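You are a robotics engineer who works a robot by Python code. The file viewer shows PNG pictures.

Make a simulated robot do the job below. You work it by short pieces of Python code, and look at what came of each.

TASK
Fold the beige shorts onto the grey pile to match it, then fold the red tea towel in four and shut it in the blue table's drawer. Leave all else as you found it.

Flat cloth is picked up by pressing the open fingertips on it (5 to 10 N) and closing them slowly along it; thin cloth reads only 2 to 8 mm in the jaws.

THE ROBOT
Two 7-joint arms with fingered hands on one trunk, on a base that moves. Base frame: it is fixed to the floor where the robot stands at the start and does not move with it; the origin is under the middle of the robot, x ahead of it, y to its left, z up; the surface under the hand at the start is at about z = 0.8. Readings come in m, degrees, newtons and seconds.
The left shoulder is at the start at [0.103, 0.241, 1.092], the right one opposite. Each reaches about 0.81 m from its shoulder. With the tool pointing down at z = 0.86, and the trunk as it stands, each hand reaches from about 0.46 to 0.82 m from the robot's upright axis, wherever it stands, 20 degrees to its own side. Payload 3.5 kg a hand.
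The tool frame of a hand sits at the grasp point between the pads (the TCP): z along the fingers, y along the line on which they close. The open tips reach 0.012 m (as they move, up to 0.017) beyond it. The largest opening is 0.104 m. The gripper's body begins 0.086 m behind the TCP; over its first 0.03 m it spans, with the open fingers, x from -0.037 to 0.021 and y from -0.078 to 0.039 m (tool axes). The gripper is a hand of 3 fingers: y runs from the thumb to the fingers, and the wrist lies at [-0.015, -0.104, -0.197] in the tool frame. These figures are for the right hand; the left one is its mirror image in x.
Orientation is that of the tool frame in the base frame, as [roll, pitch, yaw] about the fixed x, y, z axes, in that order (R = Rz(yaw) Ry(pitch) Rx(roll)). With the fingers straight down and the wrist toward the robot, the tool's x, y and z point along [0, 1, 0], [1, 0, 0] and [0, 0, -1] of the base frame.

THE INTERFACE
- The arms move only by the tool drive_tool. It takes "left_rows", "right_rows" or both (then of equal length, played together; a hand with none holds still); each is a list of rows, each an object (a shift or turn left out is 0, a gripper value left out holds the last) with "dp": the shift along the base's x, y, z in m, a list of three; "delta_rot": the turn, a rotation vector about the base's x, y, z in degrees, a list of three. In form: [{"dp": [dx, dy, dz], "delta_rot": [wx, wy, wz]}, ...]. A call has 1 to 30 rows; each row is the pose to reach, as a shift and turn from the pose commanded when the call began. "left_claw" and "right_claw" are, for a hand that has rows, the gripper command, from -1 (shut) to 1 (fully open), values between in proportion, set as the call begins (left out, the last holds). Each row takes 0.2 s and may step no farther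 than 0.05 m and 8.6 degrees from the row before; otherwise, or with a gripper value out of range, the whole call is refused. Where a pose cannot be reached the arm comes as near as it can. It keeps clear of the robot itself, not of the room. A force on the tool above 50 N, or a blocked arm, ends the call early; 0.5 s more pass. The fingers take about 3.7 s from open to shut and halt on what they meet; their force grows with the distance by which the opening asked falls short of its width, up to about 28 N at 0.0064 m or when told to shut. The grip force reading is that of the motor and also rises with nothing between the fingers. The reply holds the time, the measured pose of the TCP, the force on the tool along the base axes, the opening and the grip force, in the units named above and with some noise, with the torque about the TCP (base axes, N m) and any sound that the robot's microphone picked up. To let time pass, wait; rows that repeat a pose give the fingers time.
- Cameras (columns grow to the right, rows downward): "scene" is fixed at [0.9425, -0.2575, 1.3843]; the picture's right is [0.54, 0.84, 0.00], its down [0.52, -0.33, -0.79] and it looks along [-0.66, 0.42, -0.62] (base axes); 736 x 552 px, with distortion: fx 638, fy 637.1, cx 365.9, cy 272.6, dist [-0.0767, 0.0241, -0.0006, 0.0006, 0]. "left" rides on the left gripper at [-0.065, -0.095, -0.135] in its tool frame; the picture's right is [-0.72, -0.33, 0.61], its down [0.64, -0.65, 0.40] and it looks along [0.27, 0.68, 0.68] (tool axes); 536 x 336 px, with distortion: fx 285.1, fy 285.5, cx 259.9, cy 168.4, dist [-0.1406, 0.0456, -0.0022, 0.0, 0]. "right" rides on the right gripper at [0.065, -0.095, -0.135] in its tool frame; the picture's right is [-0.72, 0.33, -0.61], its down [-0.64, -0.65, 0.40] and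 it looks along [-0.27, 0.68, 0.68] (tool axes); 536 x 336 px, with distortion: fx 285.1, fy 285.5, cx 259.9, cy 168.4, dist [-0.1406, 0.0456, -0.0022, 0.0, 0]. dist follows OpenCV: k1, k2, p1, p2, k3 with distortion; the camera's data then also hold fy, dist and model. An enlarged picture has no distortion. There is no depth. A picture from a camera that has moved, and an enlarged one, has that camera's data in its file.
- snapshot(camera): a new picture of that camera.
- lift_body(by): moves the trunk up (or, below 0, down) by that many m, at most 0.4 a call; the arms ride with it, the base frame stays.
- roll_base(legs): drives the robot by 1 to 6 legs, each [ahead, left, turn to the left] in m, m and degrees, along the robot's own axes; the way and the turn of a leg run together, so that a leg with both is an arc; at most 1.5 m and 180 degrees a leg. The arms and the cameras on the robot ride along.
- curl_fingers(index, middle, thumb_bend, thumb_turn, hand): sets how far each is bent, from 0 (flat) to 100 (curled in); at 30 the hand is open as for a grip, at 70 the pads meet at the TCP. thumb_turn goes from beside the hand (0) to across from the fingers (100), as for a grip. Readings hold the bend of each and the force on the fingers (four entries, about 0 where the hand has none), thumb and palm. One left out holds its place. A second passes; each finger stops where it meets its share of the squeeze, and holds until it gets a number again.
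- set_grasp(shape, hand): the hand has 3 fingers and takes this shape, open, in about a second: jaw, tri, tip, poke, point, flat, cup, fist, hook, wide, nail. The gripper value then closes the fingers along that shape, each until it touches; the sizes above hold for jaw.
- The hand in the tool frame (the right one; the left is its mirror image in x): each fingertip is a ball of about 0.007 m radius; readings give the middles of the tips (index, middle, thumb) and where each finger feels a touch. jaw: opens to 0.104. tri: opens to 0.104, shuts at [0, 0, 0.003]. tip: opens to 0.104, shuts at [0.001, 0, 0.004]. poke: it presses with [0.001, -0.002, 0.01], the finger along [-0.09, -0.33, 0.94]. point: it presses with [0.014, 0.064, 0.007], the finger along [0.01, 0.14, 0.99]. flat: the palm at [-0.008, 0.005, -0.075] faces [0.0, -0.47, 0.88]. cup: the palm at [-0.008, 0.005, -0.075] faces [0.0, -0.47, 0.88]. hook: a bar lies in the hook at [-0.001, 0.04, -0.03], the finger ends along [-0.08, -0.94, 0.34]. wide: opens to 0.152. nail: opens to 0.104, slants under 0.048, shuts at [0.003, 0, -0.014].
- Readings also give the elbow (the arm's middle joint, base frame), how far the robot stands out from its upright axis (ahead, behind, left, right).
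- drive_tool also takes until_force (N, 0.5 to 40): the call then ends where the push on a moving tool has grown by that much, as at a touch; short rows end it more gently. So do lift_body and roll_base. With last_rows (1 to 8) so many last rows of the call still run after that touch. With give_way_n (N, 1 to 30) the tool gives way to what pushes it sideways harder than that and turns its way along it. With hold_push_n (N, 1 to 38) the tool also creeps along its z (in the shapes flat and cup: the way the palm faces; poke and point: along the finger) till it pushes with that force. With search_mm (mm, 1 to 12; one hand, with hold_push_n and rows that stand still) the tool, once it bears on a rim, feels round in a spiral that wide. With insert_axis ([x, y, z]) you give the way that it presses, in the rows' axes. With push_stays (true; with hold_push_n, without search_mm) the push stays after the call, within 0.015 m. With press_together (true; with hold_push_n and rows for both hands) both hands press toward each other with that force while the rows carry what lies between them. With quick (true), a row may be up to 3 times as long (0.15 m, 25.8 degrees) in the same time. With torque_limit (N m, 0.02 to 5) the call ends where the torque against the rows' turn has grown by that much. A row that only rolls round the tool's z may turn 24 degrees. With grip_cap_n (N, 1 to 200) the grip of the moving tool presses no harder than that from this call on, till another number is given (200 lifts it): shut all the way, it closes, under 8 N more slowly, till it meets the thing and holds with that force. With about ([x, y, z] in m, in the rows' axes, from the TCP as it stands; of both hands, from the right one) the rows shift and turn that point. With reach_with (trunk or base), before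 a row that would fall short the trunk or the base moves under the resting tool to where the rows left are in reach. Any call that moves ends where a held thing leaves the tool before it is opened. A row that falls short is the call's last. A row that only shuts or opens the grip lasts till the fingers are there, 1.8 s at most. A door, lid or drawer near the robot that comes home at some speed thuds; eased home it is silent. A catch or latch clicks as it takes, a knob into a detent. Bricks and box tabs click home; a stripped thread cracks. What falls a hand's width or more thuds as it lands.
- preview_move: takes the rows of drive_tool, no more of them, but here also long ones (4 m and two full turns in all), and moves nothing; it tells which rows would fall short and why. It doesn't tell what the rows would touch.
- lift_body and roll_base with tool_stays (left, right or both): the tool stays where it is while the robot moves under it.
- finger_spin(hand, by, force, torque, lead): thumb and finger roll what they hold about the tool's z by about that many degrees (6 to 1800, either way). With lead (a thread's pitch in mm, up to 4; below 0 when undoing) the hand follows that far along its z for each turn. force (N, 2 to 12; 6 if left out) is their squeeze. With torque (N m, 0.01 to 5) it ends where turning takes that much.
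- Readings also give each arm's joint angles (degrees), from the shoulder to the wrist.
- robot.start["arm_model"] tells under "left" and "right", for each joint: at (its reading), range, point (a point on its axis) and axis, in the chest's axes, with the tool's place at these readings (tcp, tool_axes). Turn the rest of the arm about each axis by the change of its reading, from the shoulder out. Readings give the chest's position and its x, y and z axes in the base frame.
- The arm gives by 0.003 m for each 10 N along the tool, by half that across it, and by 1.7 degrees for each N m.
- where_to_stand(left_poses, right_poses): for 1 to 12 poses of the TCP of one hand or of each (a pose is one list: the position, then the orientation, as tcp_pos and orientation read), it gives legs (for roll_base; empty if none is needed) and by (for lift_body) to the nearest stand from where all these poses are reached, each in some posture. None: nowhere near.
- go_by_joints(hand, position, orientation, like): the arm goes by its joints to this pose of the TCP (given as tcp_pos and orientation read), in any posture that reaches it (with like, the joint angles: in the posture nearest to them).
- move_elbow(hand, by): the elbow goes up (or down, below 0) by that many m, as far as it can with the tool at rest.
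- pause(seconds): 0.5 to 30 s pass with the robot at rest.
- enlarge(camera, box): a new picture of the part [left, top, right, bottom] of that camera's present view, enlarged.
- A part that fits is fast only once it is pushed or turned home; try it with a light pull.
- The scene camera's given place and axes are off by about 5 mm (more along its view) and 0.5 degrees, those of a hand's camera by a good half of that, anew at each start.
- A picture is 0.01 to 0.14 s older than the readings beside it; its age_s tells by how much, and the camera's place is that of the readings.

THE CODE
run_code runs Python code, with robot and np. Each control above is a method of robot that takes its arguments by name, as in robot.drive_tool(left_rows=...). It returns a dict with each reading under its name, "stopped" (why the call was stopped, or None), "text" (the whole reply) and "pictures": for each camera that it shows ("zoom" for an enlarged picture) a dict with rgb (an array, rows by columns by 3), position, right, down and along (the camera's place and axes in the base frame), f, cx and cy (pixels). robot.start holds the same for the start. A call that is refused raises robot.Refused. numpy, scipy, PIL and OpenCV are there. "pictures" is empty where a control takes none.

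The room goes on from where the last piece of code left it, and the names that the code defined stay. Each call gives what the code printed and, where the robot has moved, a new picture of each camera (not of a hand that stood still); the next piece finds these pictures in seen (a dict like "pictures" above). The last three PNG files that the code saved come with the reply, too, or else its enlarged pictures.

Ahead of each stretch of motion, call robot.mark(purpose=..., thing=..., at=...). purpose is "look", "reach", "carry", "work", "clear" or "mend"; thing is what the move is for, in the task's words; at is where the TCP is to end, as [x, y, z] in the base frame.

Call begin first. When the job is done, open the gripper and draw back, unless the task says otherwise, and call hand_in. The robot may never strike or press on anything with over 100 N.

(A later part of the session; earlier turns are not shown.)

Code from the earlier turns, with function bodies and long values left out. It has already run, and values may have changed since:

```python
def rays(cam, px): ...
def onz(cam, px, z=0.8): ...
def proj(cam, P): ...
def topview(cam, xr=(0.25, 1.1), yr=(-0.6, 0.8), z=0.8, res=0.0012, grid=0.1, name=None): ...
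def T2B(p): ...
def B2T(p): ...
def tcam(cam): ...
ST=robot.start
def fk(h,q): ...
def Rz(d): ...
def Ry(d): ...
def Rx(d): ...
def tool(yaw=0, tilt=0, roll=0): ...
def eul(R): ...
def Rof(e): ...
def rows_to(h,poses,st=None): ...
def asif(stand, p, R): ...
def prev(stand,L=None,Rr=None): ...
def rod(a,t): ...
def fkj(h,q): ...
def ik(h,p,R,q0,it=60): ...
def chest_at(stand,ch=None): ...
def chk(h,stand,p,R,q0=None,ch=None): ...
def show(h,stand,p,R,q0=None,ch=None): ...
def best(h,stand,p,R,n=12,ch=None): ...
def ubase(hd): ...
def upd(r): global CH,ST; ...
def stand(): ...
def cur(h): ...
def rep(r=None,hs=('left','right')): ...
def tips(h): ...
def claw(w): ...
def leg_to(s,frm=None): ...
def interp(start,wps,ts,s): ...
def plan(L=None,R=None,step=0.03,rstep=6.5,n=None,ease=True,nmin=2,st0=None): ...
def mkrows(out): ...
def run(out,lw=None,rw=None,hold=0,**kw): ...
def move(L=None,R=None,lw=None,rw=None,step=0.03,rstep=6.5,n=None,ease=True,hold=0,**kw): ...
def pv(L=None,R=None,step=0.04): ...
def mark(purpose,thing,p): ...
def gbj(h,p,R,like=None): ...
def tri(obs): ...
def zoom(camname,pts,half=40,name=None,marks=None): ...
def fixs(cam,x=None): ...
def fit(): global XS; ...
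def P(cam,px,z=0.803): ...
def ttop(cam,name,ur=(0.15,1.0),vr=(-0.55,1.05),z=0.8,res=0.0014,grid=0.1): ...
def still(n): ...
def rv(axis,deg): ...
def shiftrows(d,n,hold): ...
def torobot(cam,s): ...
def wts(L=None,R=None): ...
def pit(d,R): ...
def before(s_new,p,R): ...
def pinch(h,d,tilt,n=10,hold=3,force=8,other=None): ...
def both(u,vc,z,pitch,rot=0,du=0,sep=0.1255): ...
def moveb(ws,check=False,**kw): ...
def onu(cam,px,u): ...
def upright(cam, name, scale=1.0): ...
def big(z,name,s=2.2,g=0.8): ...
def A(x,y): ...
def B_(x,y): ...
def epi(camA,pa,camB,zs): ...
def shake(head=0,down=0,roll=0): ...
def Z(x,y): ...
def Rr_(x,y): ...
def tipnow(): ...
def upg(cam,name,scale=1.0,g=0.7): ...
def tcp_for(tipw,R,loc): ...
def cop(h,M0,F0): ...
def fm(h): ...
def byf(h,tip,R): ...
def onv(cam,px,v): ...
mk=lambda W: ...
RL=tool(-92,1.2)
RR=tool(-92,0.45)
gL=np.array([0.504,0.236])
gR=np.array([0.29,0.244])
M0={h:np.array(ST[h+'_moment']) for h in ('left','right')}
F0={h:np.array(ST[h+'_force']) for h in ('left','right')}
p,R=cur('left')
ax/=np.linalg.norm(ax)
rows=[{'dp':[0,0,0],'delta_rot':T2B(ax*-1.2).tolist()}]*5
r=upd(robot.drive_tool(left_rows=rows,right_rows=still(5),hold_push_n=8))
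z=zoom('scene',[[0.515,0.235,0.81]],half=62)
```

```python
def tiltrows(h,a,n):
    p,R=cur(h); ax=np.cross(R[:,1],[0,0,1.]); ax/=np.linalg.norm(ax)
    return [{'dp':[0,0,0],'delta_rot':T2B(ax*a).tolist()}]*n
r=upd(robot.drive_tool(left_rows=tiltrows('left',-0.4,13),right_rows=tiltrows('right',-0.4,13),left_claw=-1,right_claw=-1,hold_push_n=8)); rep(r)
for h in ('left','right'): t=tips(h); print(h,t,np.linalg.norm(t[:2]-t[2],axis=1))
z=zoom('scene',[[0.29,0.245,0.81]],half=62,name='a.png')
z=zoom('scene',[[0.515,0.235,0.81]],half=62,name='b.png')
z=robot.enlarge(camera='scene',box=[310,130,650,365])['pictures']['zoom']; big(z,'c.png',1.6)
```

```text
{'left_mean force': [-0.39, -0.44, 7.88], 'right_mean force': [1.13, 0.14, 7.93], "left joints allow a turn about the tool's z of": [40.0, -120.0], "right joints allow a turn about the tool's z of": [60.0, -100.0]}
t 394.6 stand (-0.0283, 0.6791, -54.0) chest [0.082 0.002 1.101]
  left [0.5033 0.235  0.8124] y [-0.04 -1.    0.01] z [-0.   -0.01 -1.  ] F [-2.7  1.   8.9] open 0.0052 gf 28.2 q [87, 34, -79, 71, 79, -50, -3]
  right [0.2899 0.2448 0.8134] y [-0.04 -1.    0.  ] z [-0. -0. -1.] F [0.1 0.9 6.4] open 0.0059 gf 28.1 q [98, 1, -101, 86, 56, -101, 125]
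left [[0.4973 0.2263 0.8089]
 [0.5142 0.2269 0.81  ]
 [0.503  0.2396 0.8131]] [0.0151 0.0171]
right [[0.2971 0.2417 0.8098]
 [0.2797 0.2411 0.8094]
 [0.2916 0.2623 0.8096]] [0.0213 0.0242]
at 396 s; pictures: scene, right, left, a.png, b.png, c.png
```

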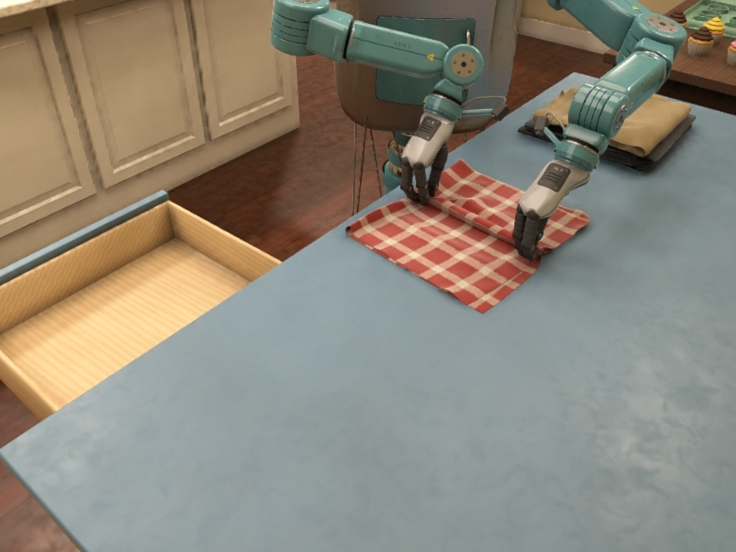

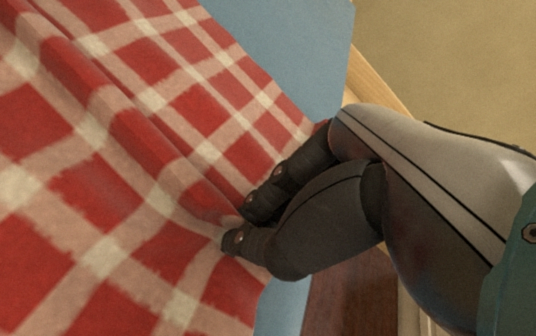

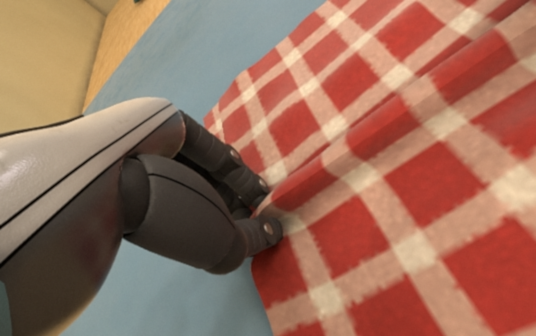

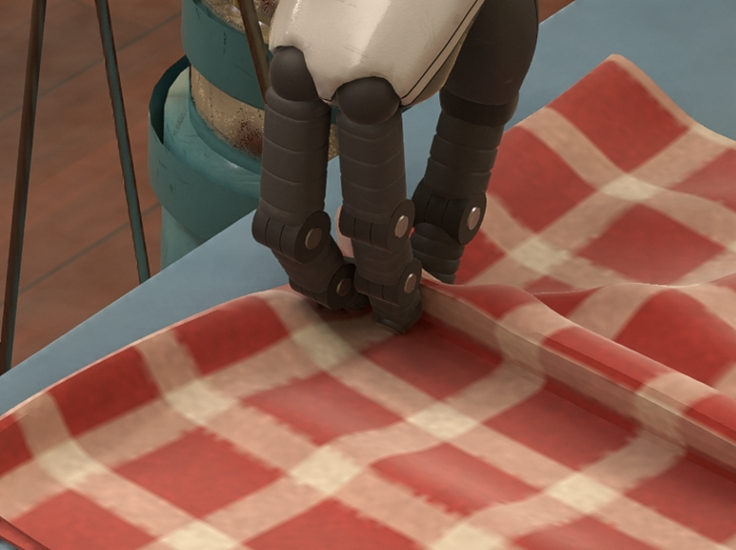

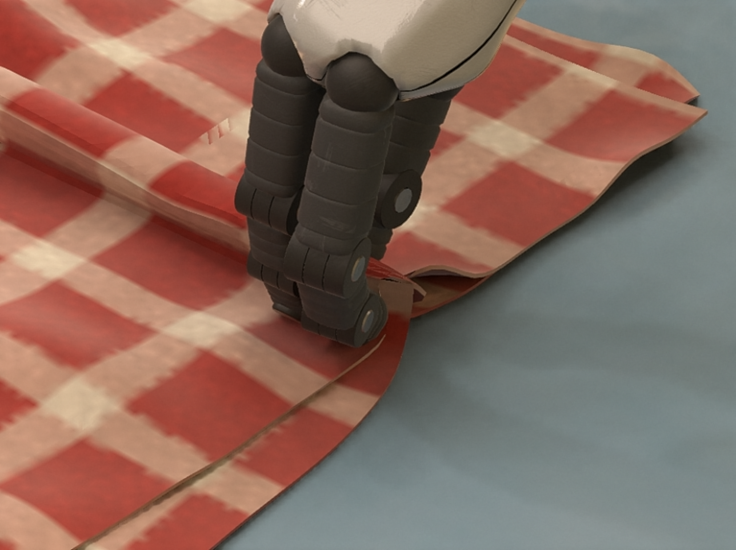

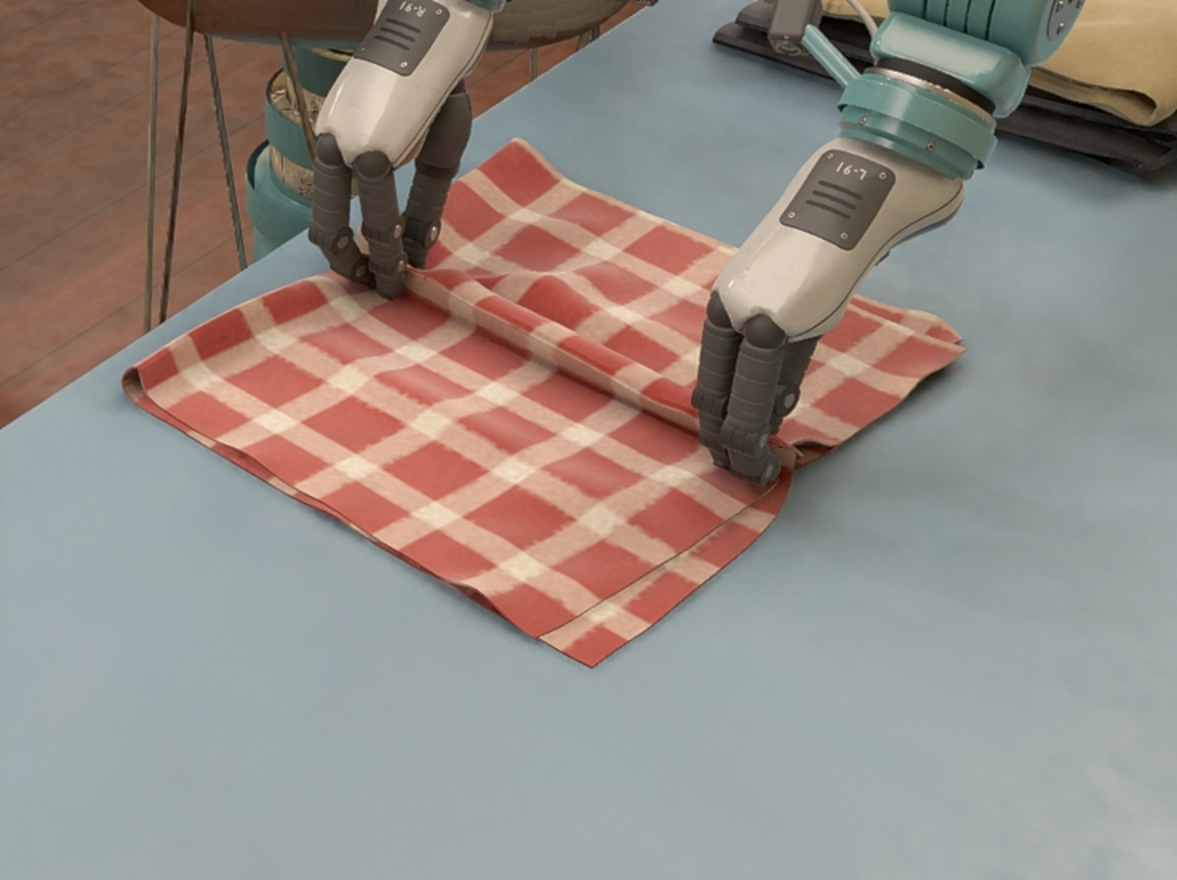

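```python
mark('work','red tea towel',[0.29,0.225,1.02])
pl,Rl=cur('left'); pr,Rr=cur('right')
L=[(pl+[0.0005,0,0.03],tool(-92,2)),(pl+[0.001,-0.005,0.12],tool(-92,14)),(pl+[0.001,-0.015,0.21],tool(-92,24))]
R_=[(pr+[-0.0005,0,0.03],tool(-92,2)),(pr+[-0.001,-0.005,0.12],tool(-92,14)),(pr+[-0.001,-0.015,0.21],tool(-92,24))]
pv(L=L,R=R_)
q=np.array(ST['right_joint angles'])
for p,R in R_: q=show('right',stand(),p,R,q)
r=move(L=L,R=R_,step=0.018,hold=2); rep(r)
z=robot.enlarge(camera='scene',box=[350,20,650,290])['pictures']['zoom']; big(z,'c.png',1.6)
```

```text
8 every row is in reach
r (-0.0283, 0.6791, -54.0) [0.29 0.24 0.84] err 0.000 mg 17 [ 108.   -1. -106.   89.   64.  -98.  128.] elb [0.04 0.23 1.11] wr [0.28 0.36 1.04]
r (-0.0283, 0.6791, -54.0) [0.29 0.24 0.93] err 0.000 mg 14 [ 124.   -6. -111.   91.   73. -101.  131.] elb [0.05 0.26 1.19] wr [0.28 0.39 1.1 ]
r (-0.0283, 0.6791, -54.0) [0.29 0.23 1.02] err 0.000 mg 11 [ 137.   -8. -112.   90.   77. -104.  126.] elb [0.04 0.29 1.25] wr [0.28 0.41 1.16]
{'left_mean force': [-3.55, -0.12, 0.65], 'right_mean force': [3.89, -0.07, -0.31], "left joints allow a turn about the tool's z of": [70.0, -150.0], "right joints allow a turn about the tool's z of": [50.0, -200.0]}
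t 398.9 stand (-0.0282, 0.6791, -54.0) chest [0.083 0.002 1.102]
  left [0.5041 0.2211 1.0166] y [-0.03 -0.92  0.4 ] z [-0.02 -0.4  -0.92] F [-3.6  1.1  0.7] open 0.0037 gf 27.9 q [96, 45, -68, 88, 81, -46, 4]
  right [0.2893 0.2302 1.0199] y [-0.03 -0.91  0.41] z [-0.01 -0.4  -0.91] F [ 4.1 -0.9 -0.2] open 0.0 gf 28.1 q [126, -5, -101, 91, 64, -115, 123]
at 399 s; pictures: scene, right, left, c.png
```

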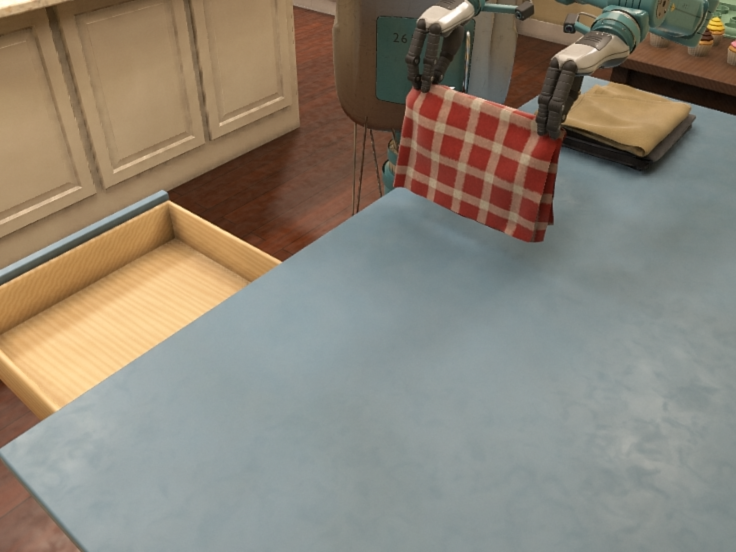

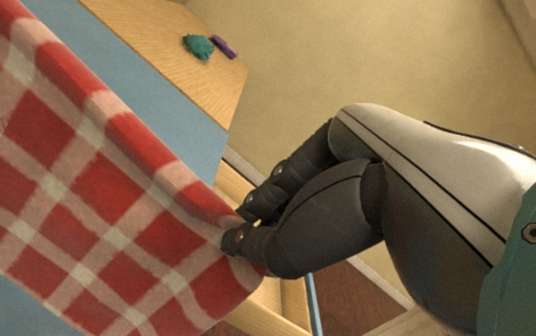

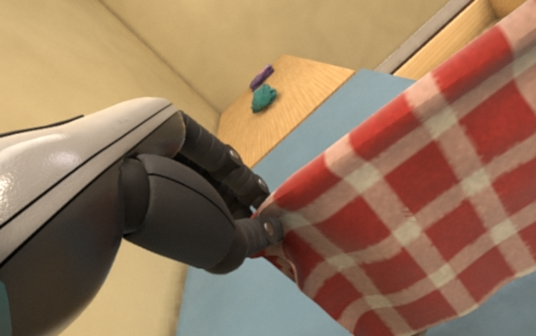

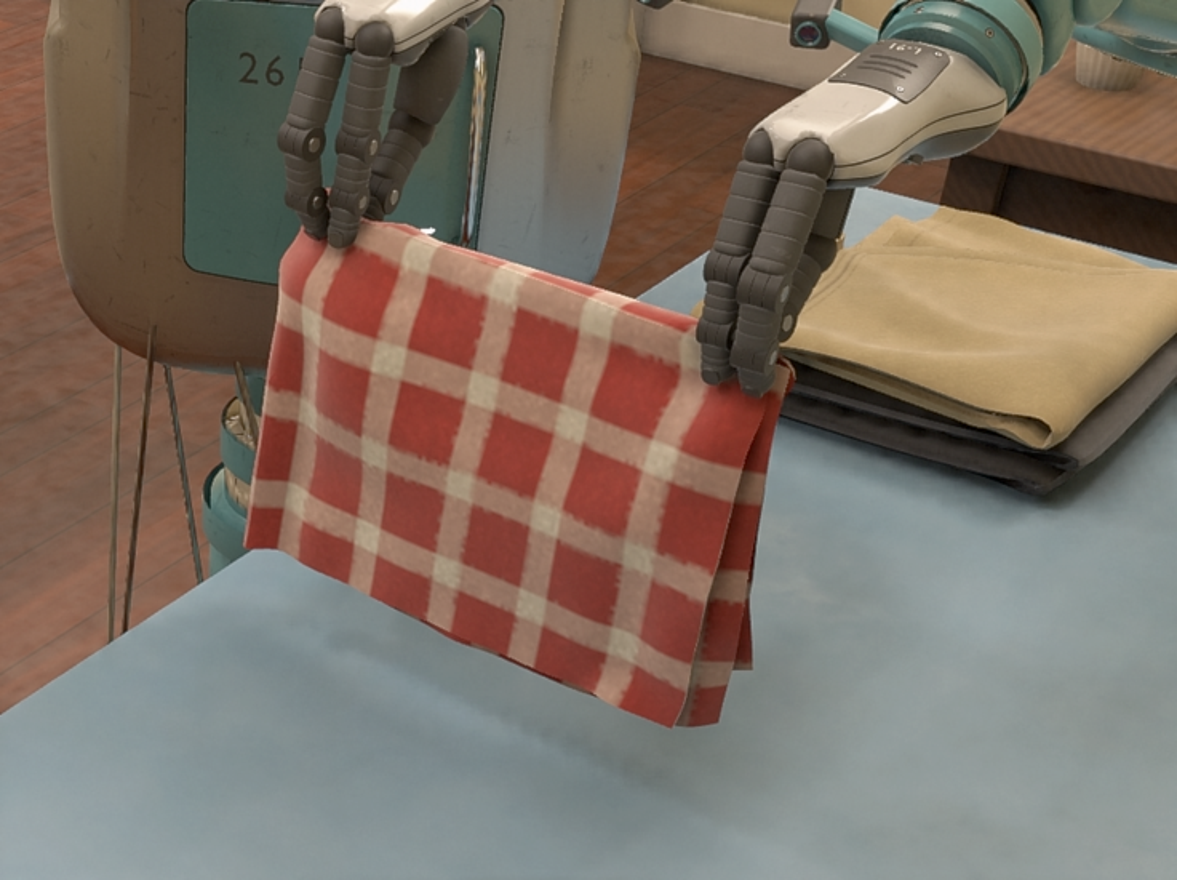

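```python
mark('carry','red tea towel',[0.0,-0.292,0.695])
s0=stand(); pl,Rl=cur('left'); pr,Rr=cur('right')
c0=(pl+pr)/2; c1=np.array([s0[0],s0[1],0])+Rz(s0[2])@np.array([0.62,0,1.025])
a0=np.degrees(np.arctan2(*(pl-pr)[[1,0]])); a1=s0[2]+90; print(a0,a1)
L=[];R_=[]
for k in np.linspace(0,1,7)[1:]:
    a=a0+(a1-a0)*k; c=c0+(c1-c0)*k; hw=0.1075-0.0015*min(1,3*k); d=Rz(a)@np.array([hw,0,0])
    Rk=tool(a-90,24-4*k); L.append((c+d,Rk)); R_.append((c-d,Rk))
pv(L=L,R=R_)
r=move(L=L,R=R_,step=0.015,rstep=4); rep(r)
sD=(-0.54,-0.186,0)
print(leg_to(sD))
r=upd(robot.roll_base(legs=[leg_to(sD)])); rep(r)
```

```text
-2.4119996348633466 36.0
8 every row is in reach
{"left joints allow a turn about the tool's z of": [160.0, -140.0], "right joints allow a turn about the tool's z of": [130.0, -170.0]}
t 402.4 stand (-0.0282, 0.6791, -54.0) chest [0.083 0.002 1.101]
  left [0.4223 0.2401 1.0248] y [ 0.55 -0.76  0.34] z [ 0.2  -0.27 -0.94] F [-0.3  0.3  0.6] open 0.0037 gf 27.6 q [103, 32, -74, 110, 40, -89, 71]
  right [0.2501 0.1144 1.0247] y [ 0.55 -0.76  0.34] z [ 0.2  -0.28 -0.94] F [ 0.6 -0.2 -0.3] open 0.0 gf 27.9 q [128, 33, -106, 110, 52, -72, 88]
[-0.06567376451374259, -1.0412750801446964, 54.0]
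{'cut short': 'leg 1'}
t 407.8 stand (-0.5389, -0.1748, -0.4) chest [0.082 0.001 1.101]
  left [ 0.0819 -0.0755  1.0248] y [ 0.94 -0.01  0.34] z [ 0.34 -0.   -0.94] F [-0.4 -1.1  1. ] open 0.0037 gf 28.4 q [103, 32, -74, 110, 40, -89, 71]
  right [ 0.0793 -0.2887  1.0248] y [ 0.94 -0.01  0.34] z [ 0.34 -0.01 -0.94] F [1.  1.  0.1] open 0.0 gf 27.9 q [128, 33, -106, 110, 52, -72, 88]
at 408 s; pictures: scene, right, left
```

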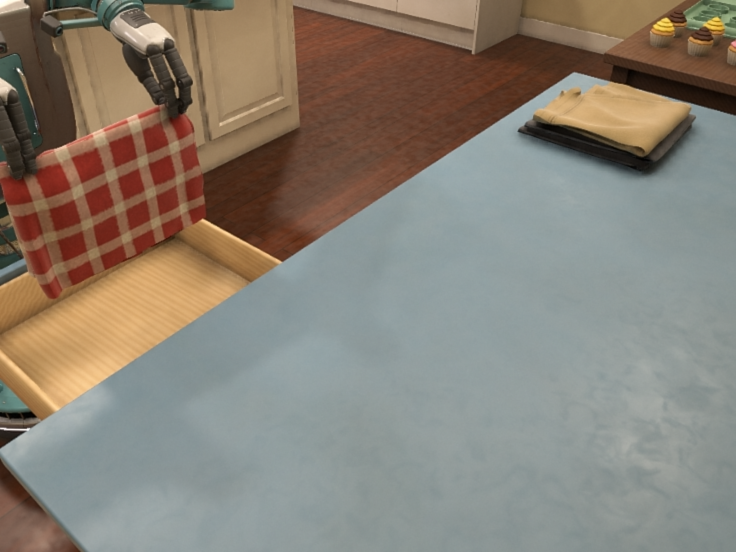

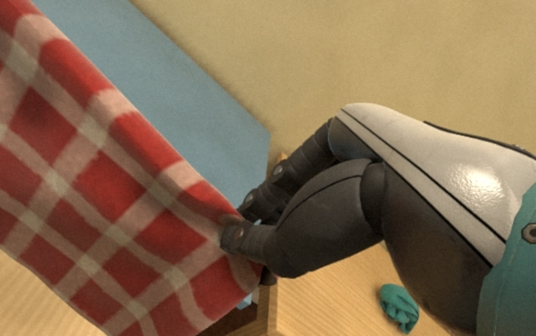

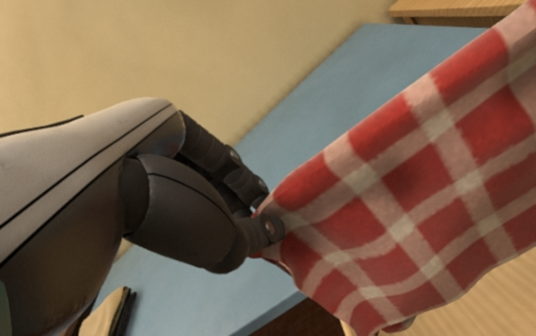

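```python
vl,vr=-0.080,-0.2925
W1=[(0.15,0.975,17),(0.183,0.91,15),(0.188,0.868,14)]
W2=[(0.168,0.846,13),(0.135,0.815,12),(0.035,0.73,11),(0.002,0.702,10)]
pv(**mk(W1+W2))
r=move(**mk(W1),step=0.02); rep(r)
z=robot.enlarge(camera='scene',box=[0,185,300,425])['pictures']['zoom']; big(z,'a.png',1.5)
```

```text
14 every row is in reach
{"left joints allow a turn about the tool's z of": [80.0, -70.0], "right joints allow a turn about the tool's z of": [70.0, -30.0]}
t 411.9 stand (-0.539, -0.1751, -0.4) chest [0.082 0.    1.101]
  left [ 0.1875 -0.0804  0.868 ] y [ 0.97 -0.    0.24] z [ 0.24  0.   -0.97] F [-0.5 -0.   0.6] open 0.0037 gf 28.0 q [90, 21, -80, 75, 32, -64, 64]
  right [ 0.1877 -0.2931  0.8679] y [ 0.97 -0.    0.24] z [ 0.24  0.   -0.97] F [0.7 0.8 0.4] open 0.0 gf 28.3 q [108, 21, -111, 75, 47, -50, 79]
at 412 s; pictures: scene, right, left, a.png
```

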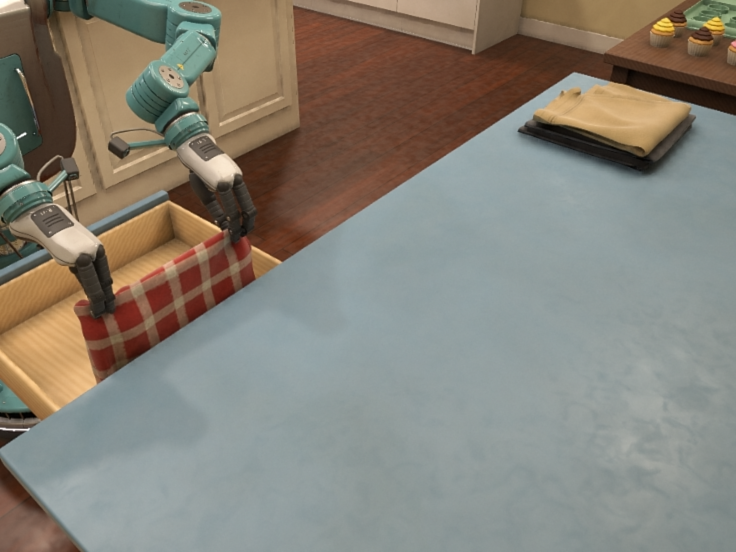

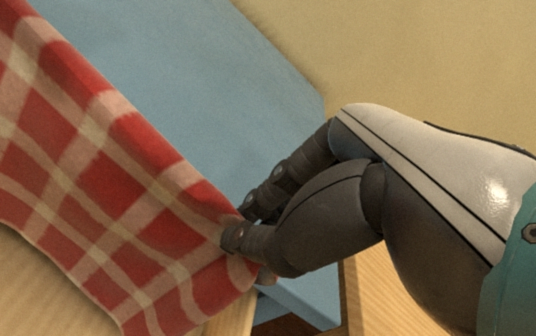

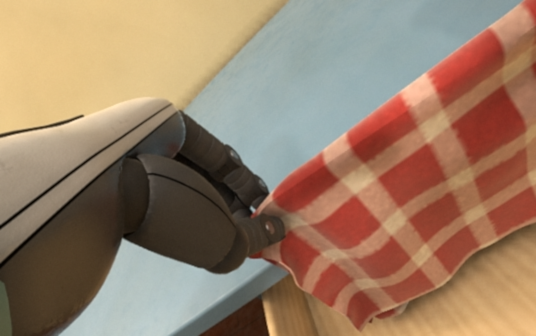

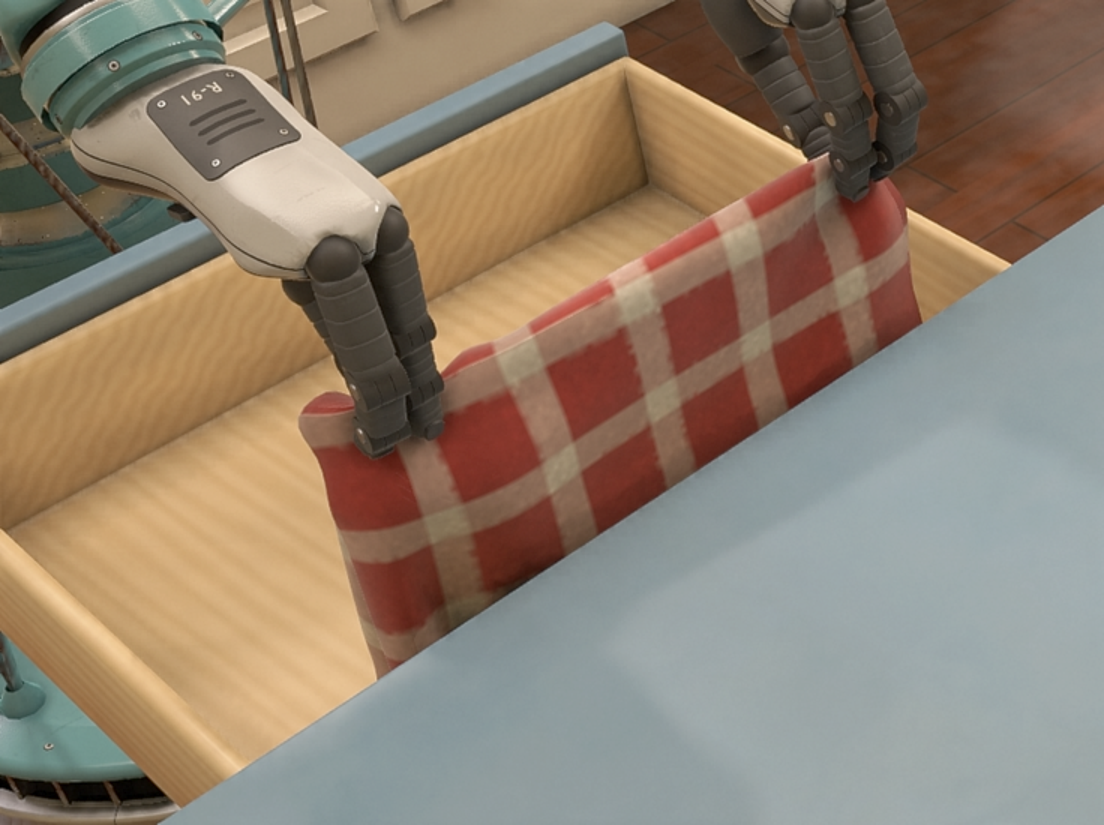

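```python
for z_ in (0.69,0.70):
    print(z_,P(seen['right'],np.array([[0,220],[45,250],[75,280],[122,330]]),z_).round(3).tolist())
    print(z_,P(seen['left'],np.array([[360,330],[400,305],[445,285],[470,258],[535,222]]),z_).round(3).tolist())
zl=robot.enlarge(camera='left',box=[240,150,536,336])['pictures']['zoom']; upg(zl,'a.png',1.6,0.8)
zr=robot.enlarge(camera='right',box=[0,150,296,336])['pictures']['zoom']; upg(zr,'b.png',1.6,0.8)
```

```text
0.69 [[0.186, -0.155, 0.69], [0.187, -0.2, 0.69], [0.179, -0.237, 0.69], [0.164, -0.298, 0.69]]
0.69 [[0.179, -0.041, 0.69], [0.18, -0.088, 0.69], [0.174, -0.132, 0.69], [0.181, -0.164, 0.69], [0.176, -0.222, 0.69]]
0.7 [[0.182, -0.158, 0.7], [0.182, -0.201, 0.7], [0.175, -0.237, 0.7], [0.16, -0.295, 0.7]]
0.7 [[0.175, -0.044, 0.7], [0.176, -0.09, 0.7], [0.17, -0.133, 0.7], [0.177, -0.163, 0.7], [0.172, -0.22, 0.7]]
at 412 s; pictures: a.png, b.png
```

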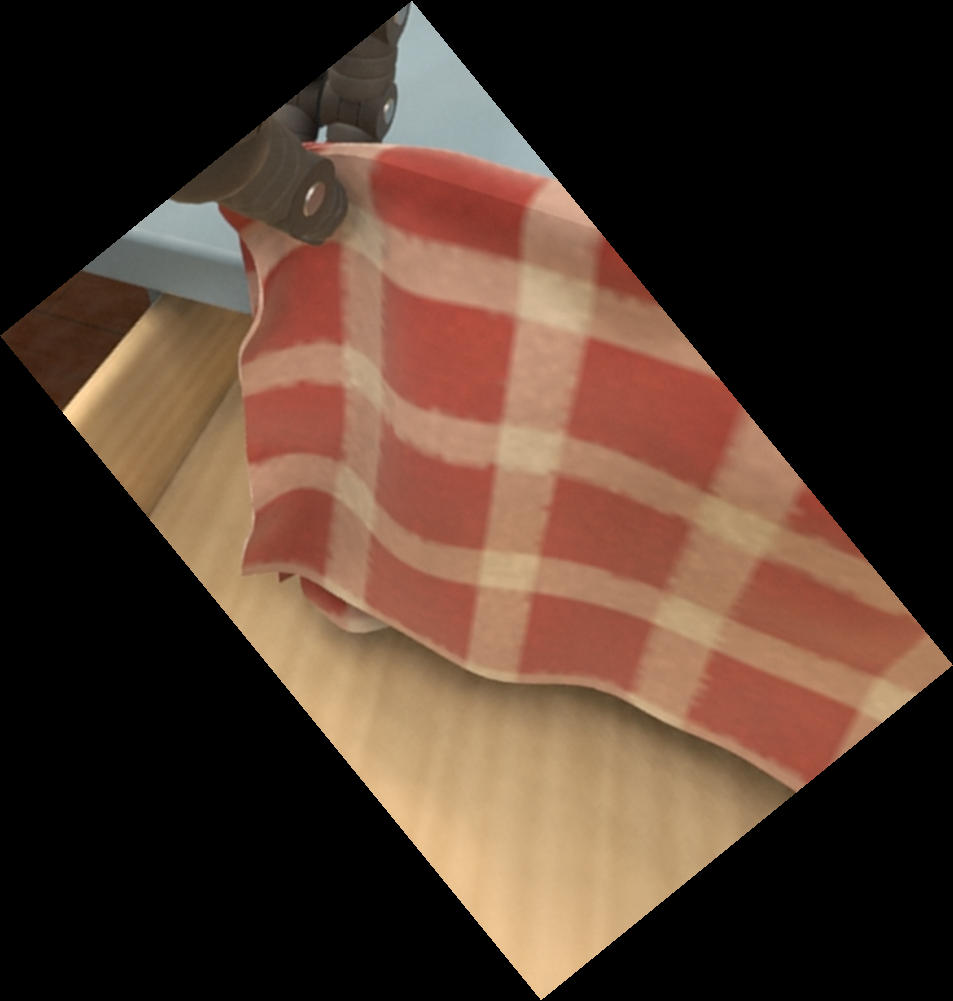

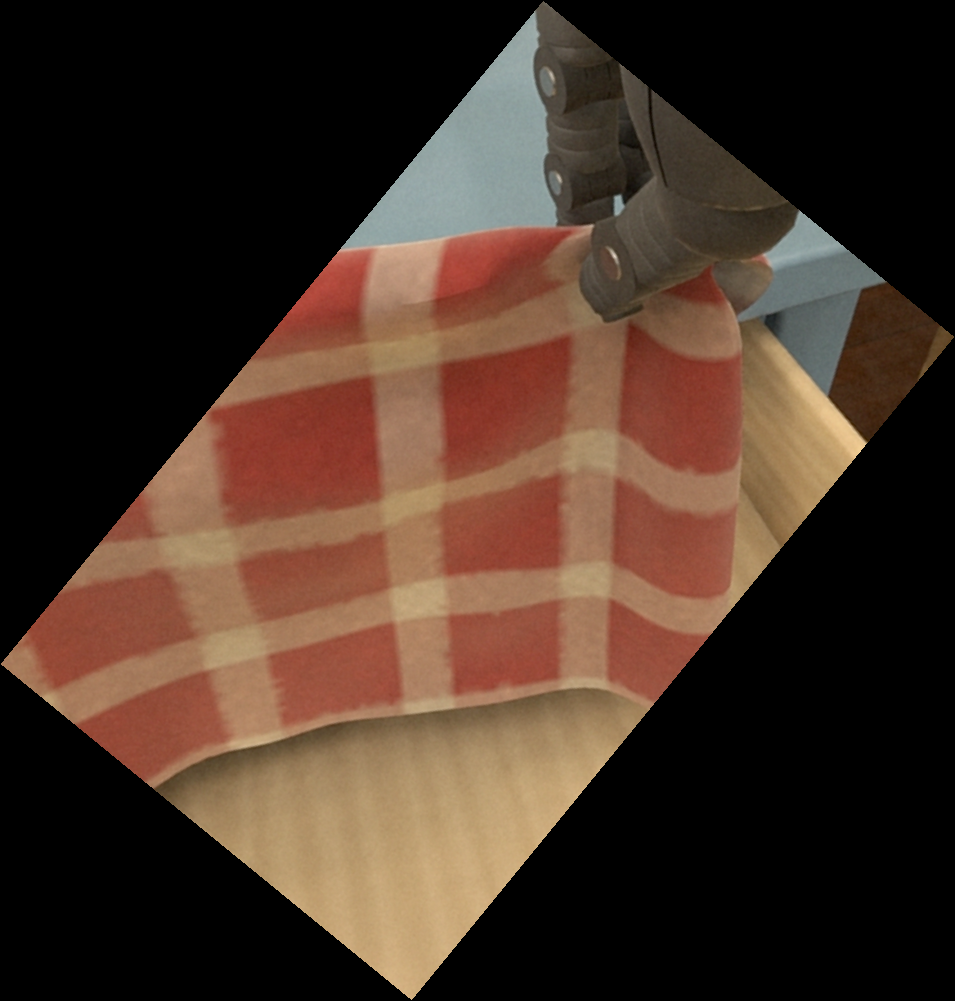

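```python
W2=[(0.189,0.848,14),(0.15,0.833,13),(0.11,0.805,12),(0.025,0.728,11),(-0.006,0.703,10)]
r=move(**mk(W2),step=0.014); rep(r)
z=robot.enlarge(camera='scene',box=[0,185,300,425])['pictures']['zoom']; big(z,'a.png',1.5)
upg(robot.snapshot(camera='left')['pictures']['left'],'l.png',1.6,0.85); upg(robot.snapshot(camera='right')['pictures']['right'],'r.png',1.6,0.85)
```

```text
{"left joints allow a turn about the tool's z of": [80.0, -110.0], "right joints allow a turn about the tool's z of": [110.0, -360.0]}
t 416.6 stand (-0.5389, -0.1752, -0.4) chest [0.082 0.    1.101]
  left [-0.0059 -0.0801  0.7035] y [ 0.98 -0.    0.17] z [ 0.17  0.   -0.98] F [-0.4 -0.8  1. ] open 0.0037 gf 27.8 q [68, 32, -91, 108, 7, -76, 90]
  right [-0.0055 -0.2928  0.7043] y [ 0.99 -0.    0.17] z [ 0.17 -0.   -0.99] F [0.9 0.4 1.5] open 0.0 gf 27.8 q [90, 30, -118, 109, 14, -70, 110]
at 417 s; pictures: scene, right, left, a.png, l.png, r.png
```

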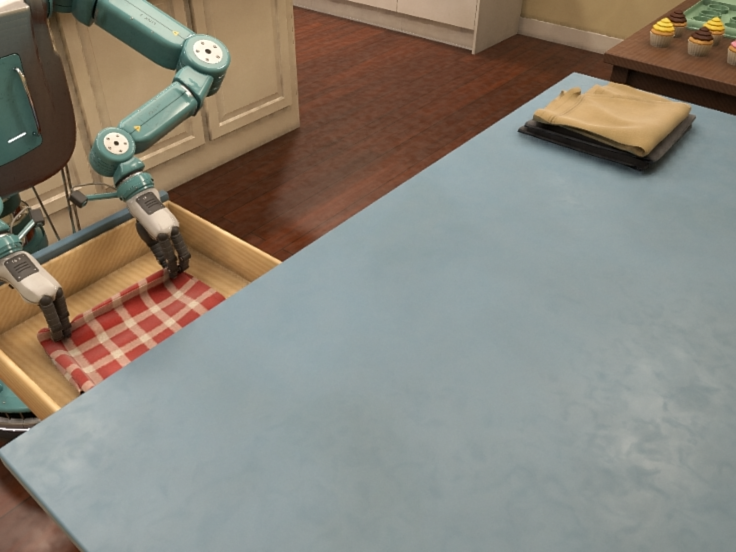

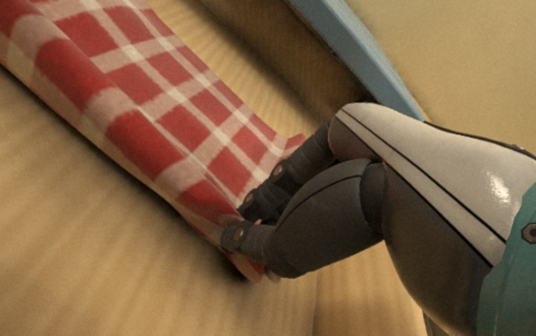

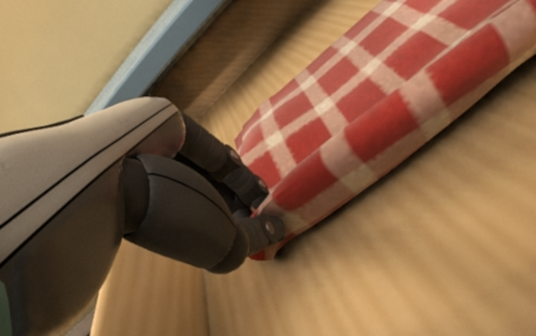

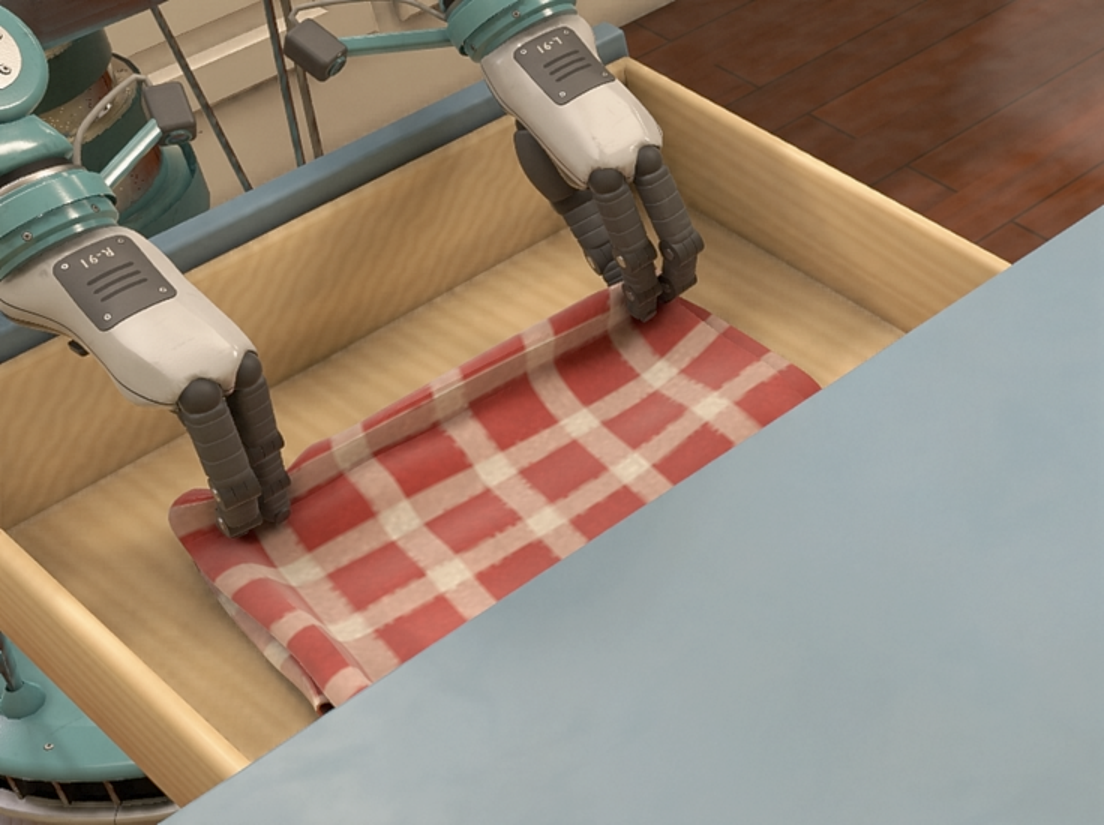

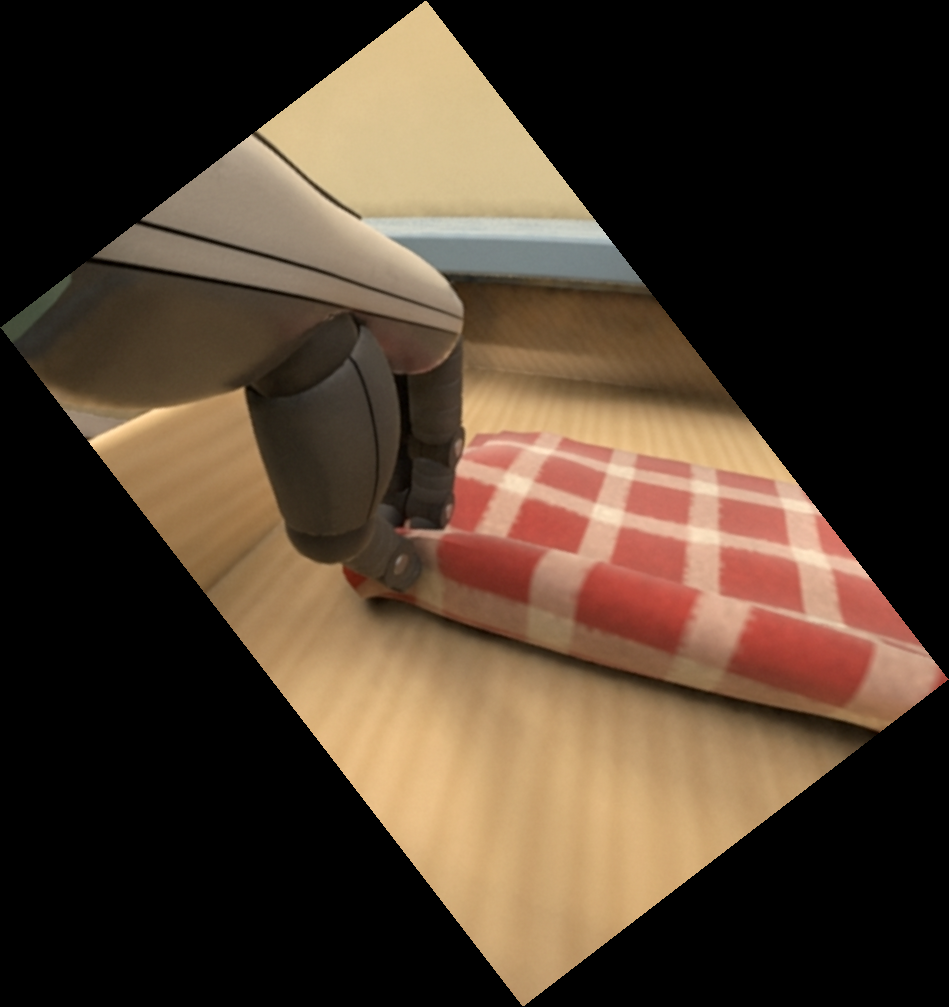

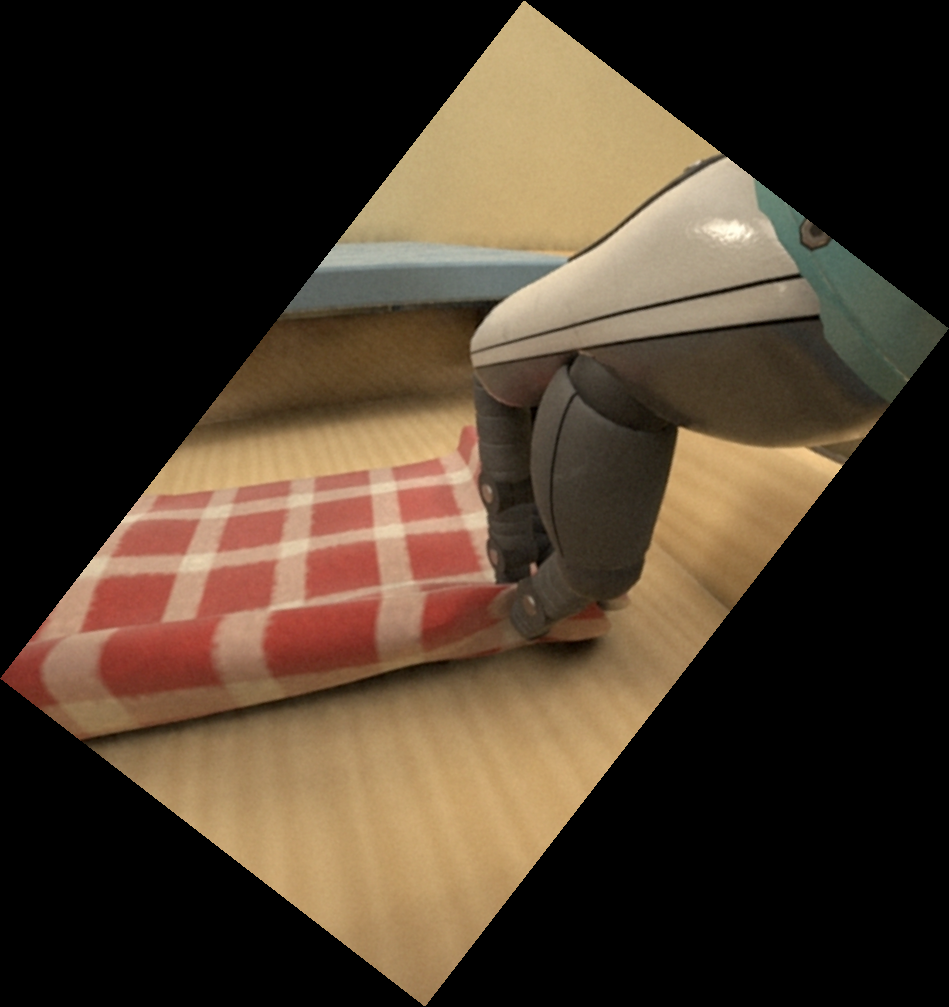

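```python
mark('clear','red tea towel',[-0.01,-0.292,0.86])
seq=[(-0.006,0.7035,10),(-0.007,0.7035,10),(-0.008,0.704,9),(-0.009,0.705,8),(-0.009,0.707,7),(-0.008,0.713,6),(-0.007,0.727,5),(-0.007,0.75,4),(-0.008,0.778,3),(-0.01,0.806,2),(-0.012,0.83,1),(-0.013,0.845,0),(-0.013,0.85,0)]
out={h:[(np.array([u,v,z_]),pit(a,tool(0))) for u,z_,a in seq] for h,v in (('left',vl),('right',vr))}
r=run(out,lw=0.055,rw=0.05); rep(r)
z=robot.enlarge(camera='scene',box=[0,185,300,425])['pictures']['zoom']; big(z,'a.png',1.5)
cl=robot.snapshot(camera='left')['pictures']['left']; cr=robot.snapshot(camera='right')['pictures']['right']
ttop(cl,'l.png',ur=(-0.13,0.26),vr=(-0.41,0.04),z=0.682,res=0.0005,grid=0.05)
ttop(cr,'r.png',ur=(-0.13,0.26),vr=(-0.41,0.04),z=0.682,res=0.0005,grid=0.05)
```

```text
{"left joints allow a turn about the tool's z of": [230.0, -100.0], "right joints allow a turn about the tool's z of": [110.0, -50.0]}
t 419.7 stand (-0.539, -0.1751, -0.4) chest [0.082 0.    1.101]
  left [-0.0136 -0.0803  0.8501] y [ 1.    0.01 -0.  ] z [-0. -0. -1.] F [-0.2 -0.5 -0.1] open 0.0551 gf 0.0 q [84, 34, -78, 118, 40, -93, 80]
  right [-0.0133 -0.2923  0.8488] y [1. 0. 0.] z [ 0.  0. -1.] F [ 0.3  0.5 -0.2] open 0.0496 gf 0.2 q [111, 35, -109, 119, 50, -73, 94]
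at 420 s; pictures: scene, right, left, a.png, l.png, r.png
```

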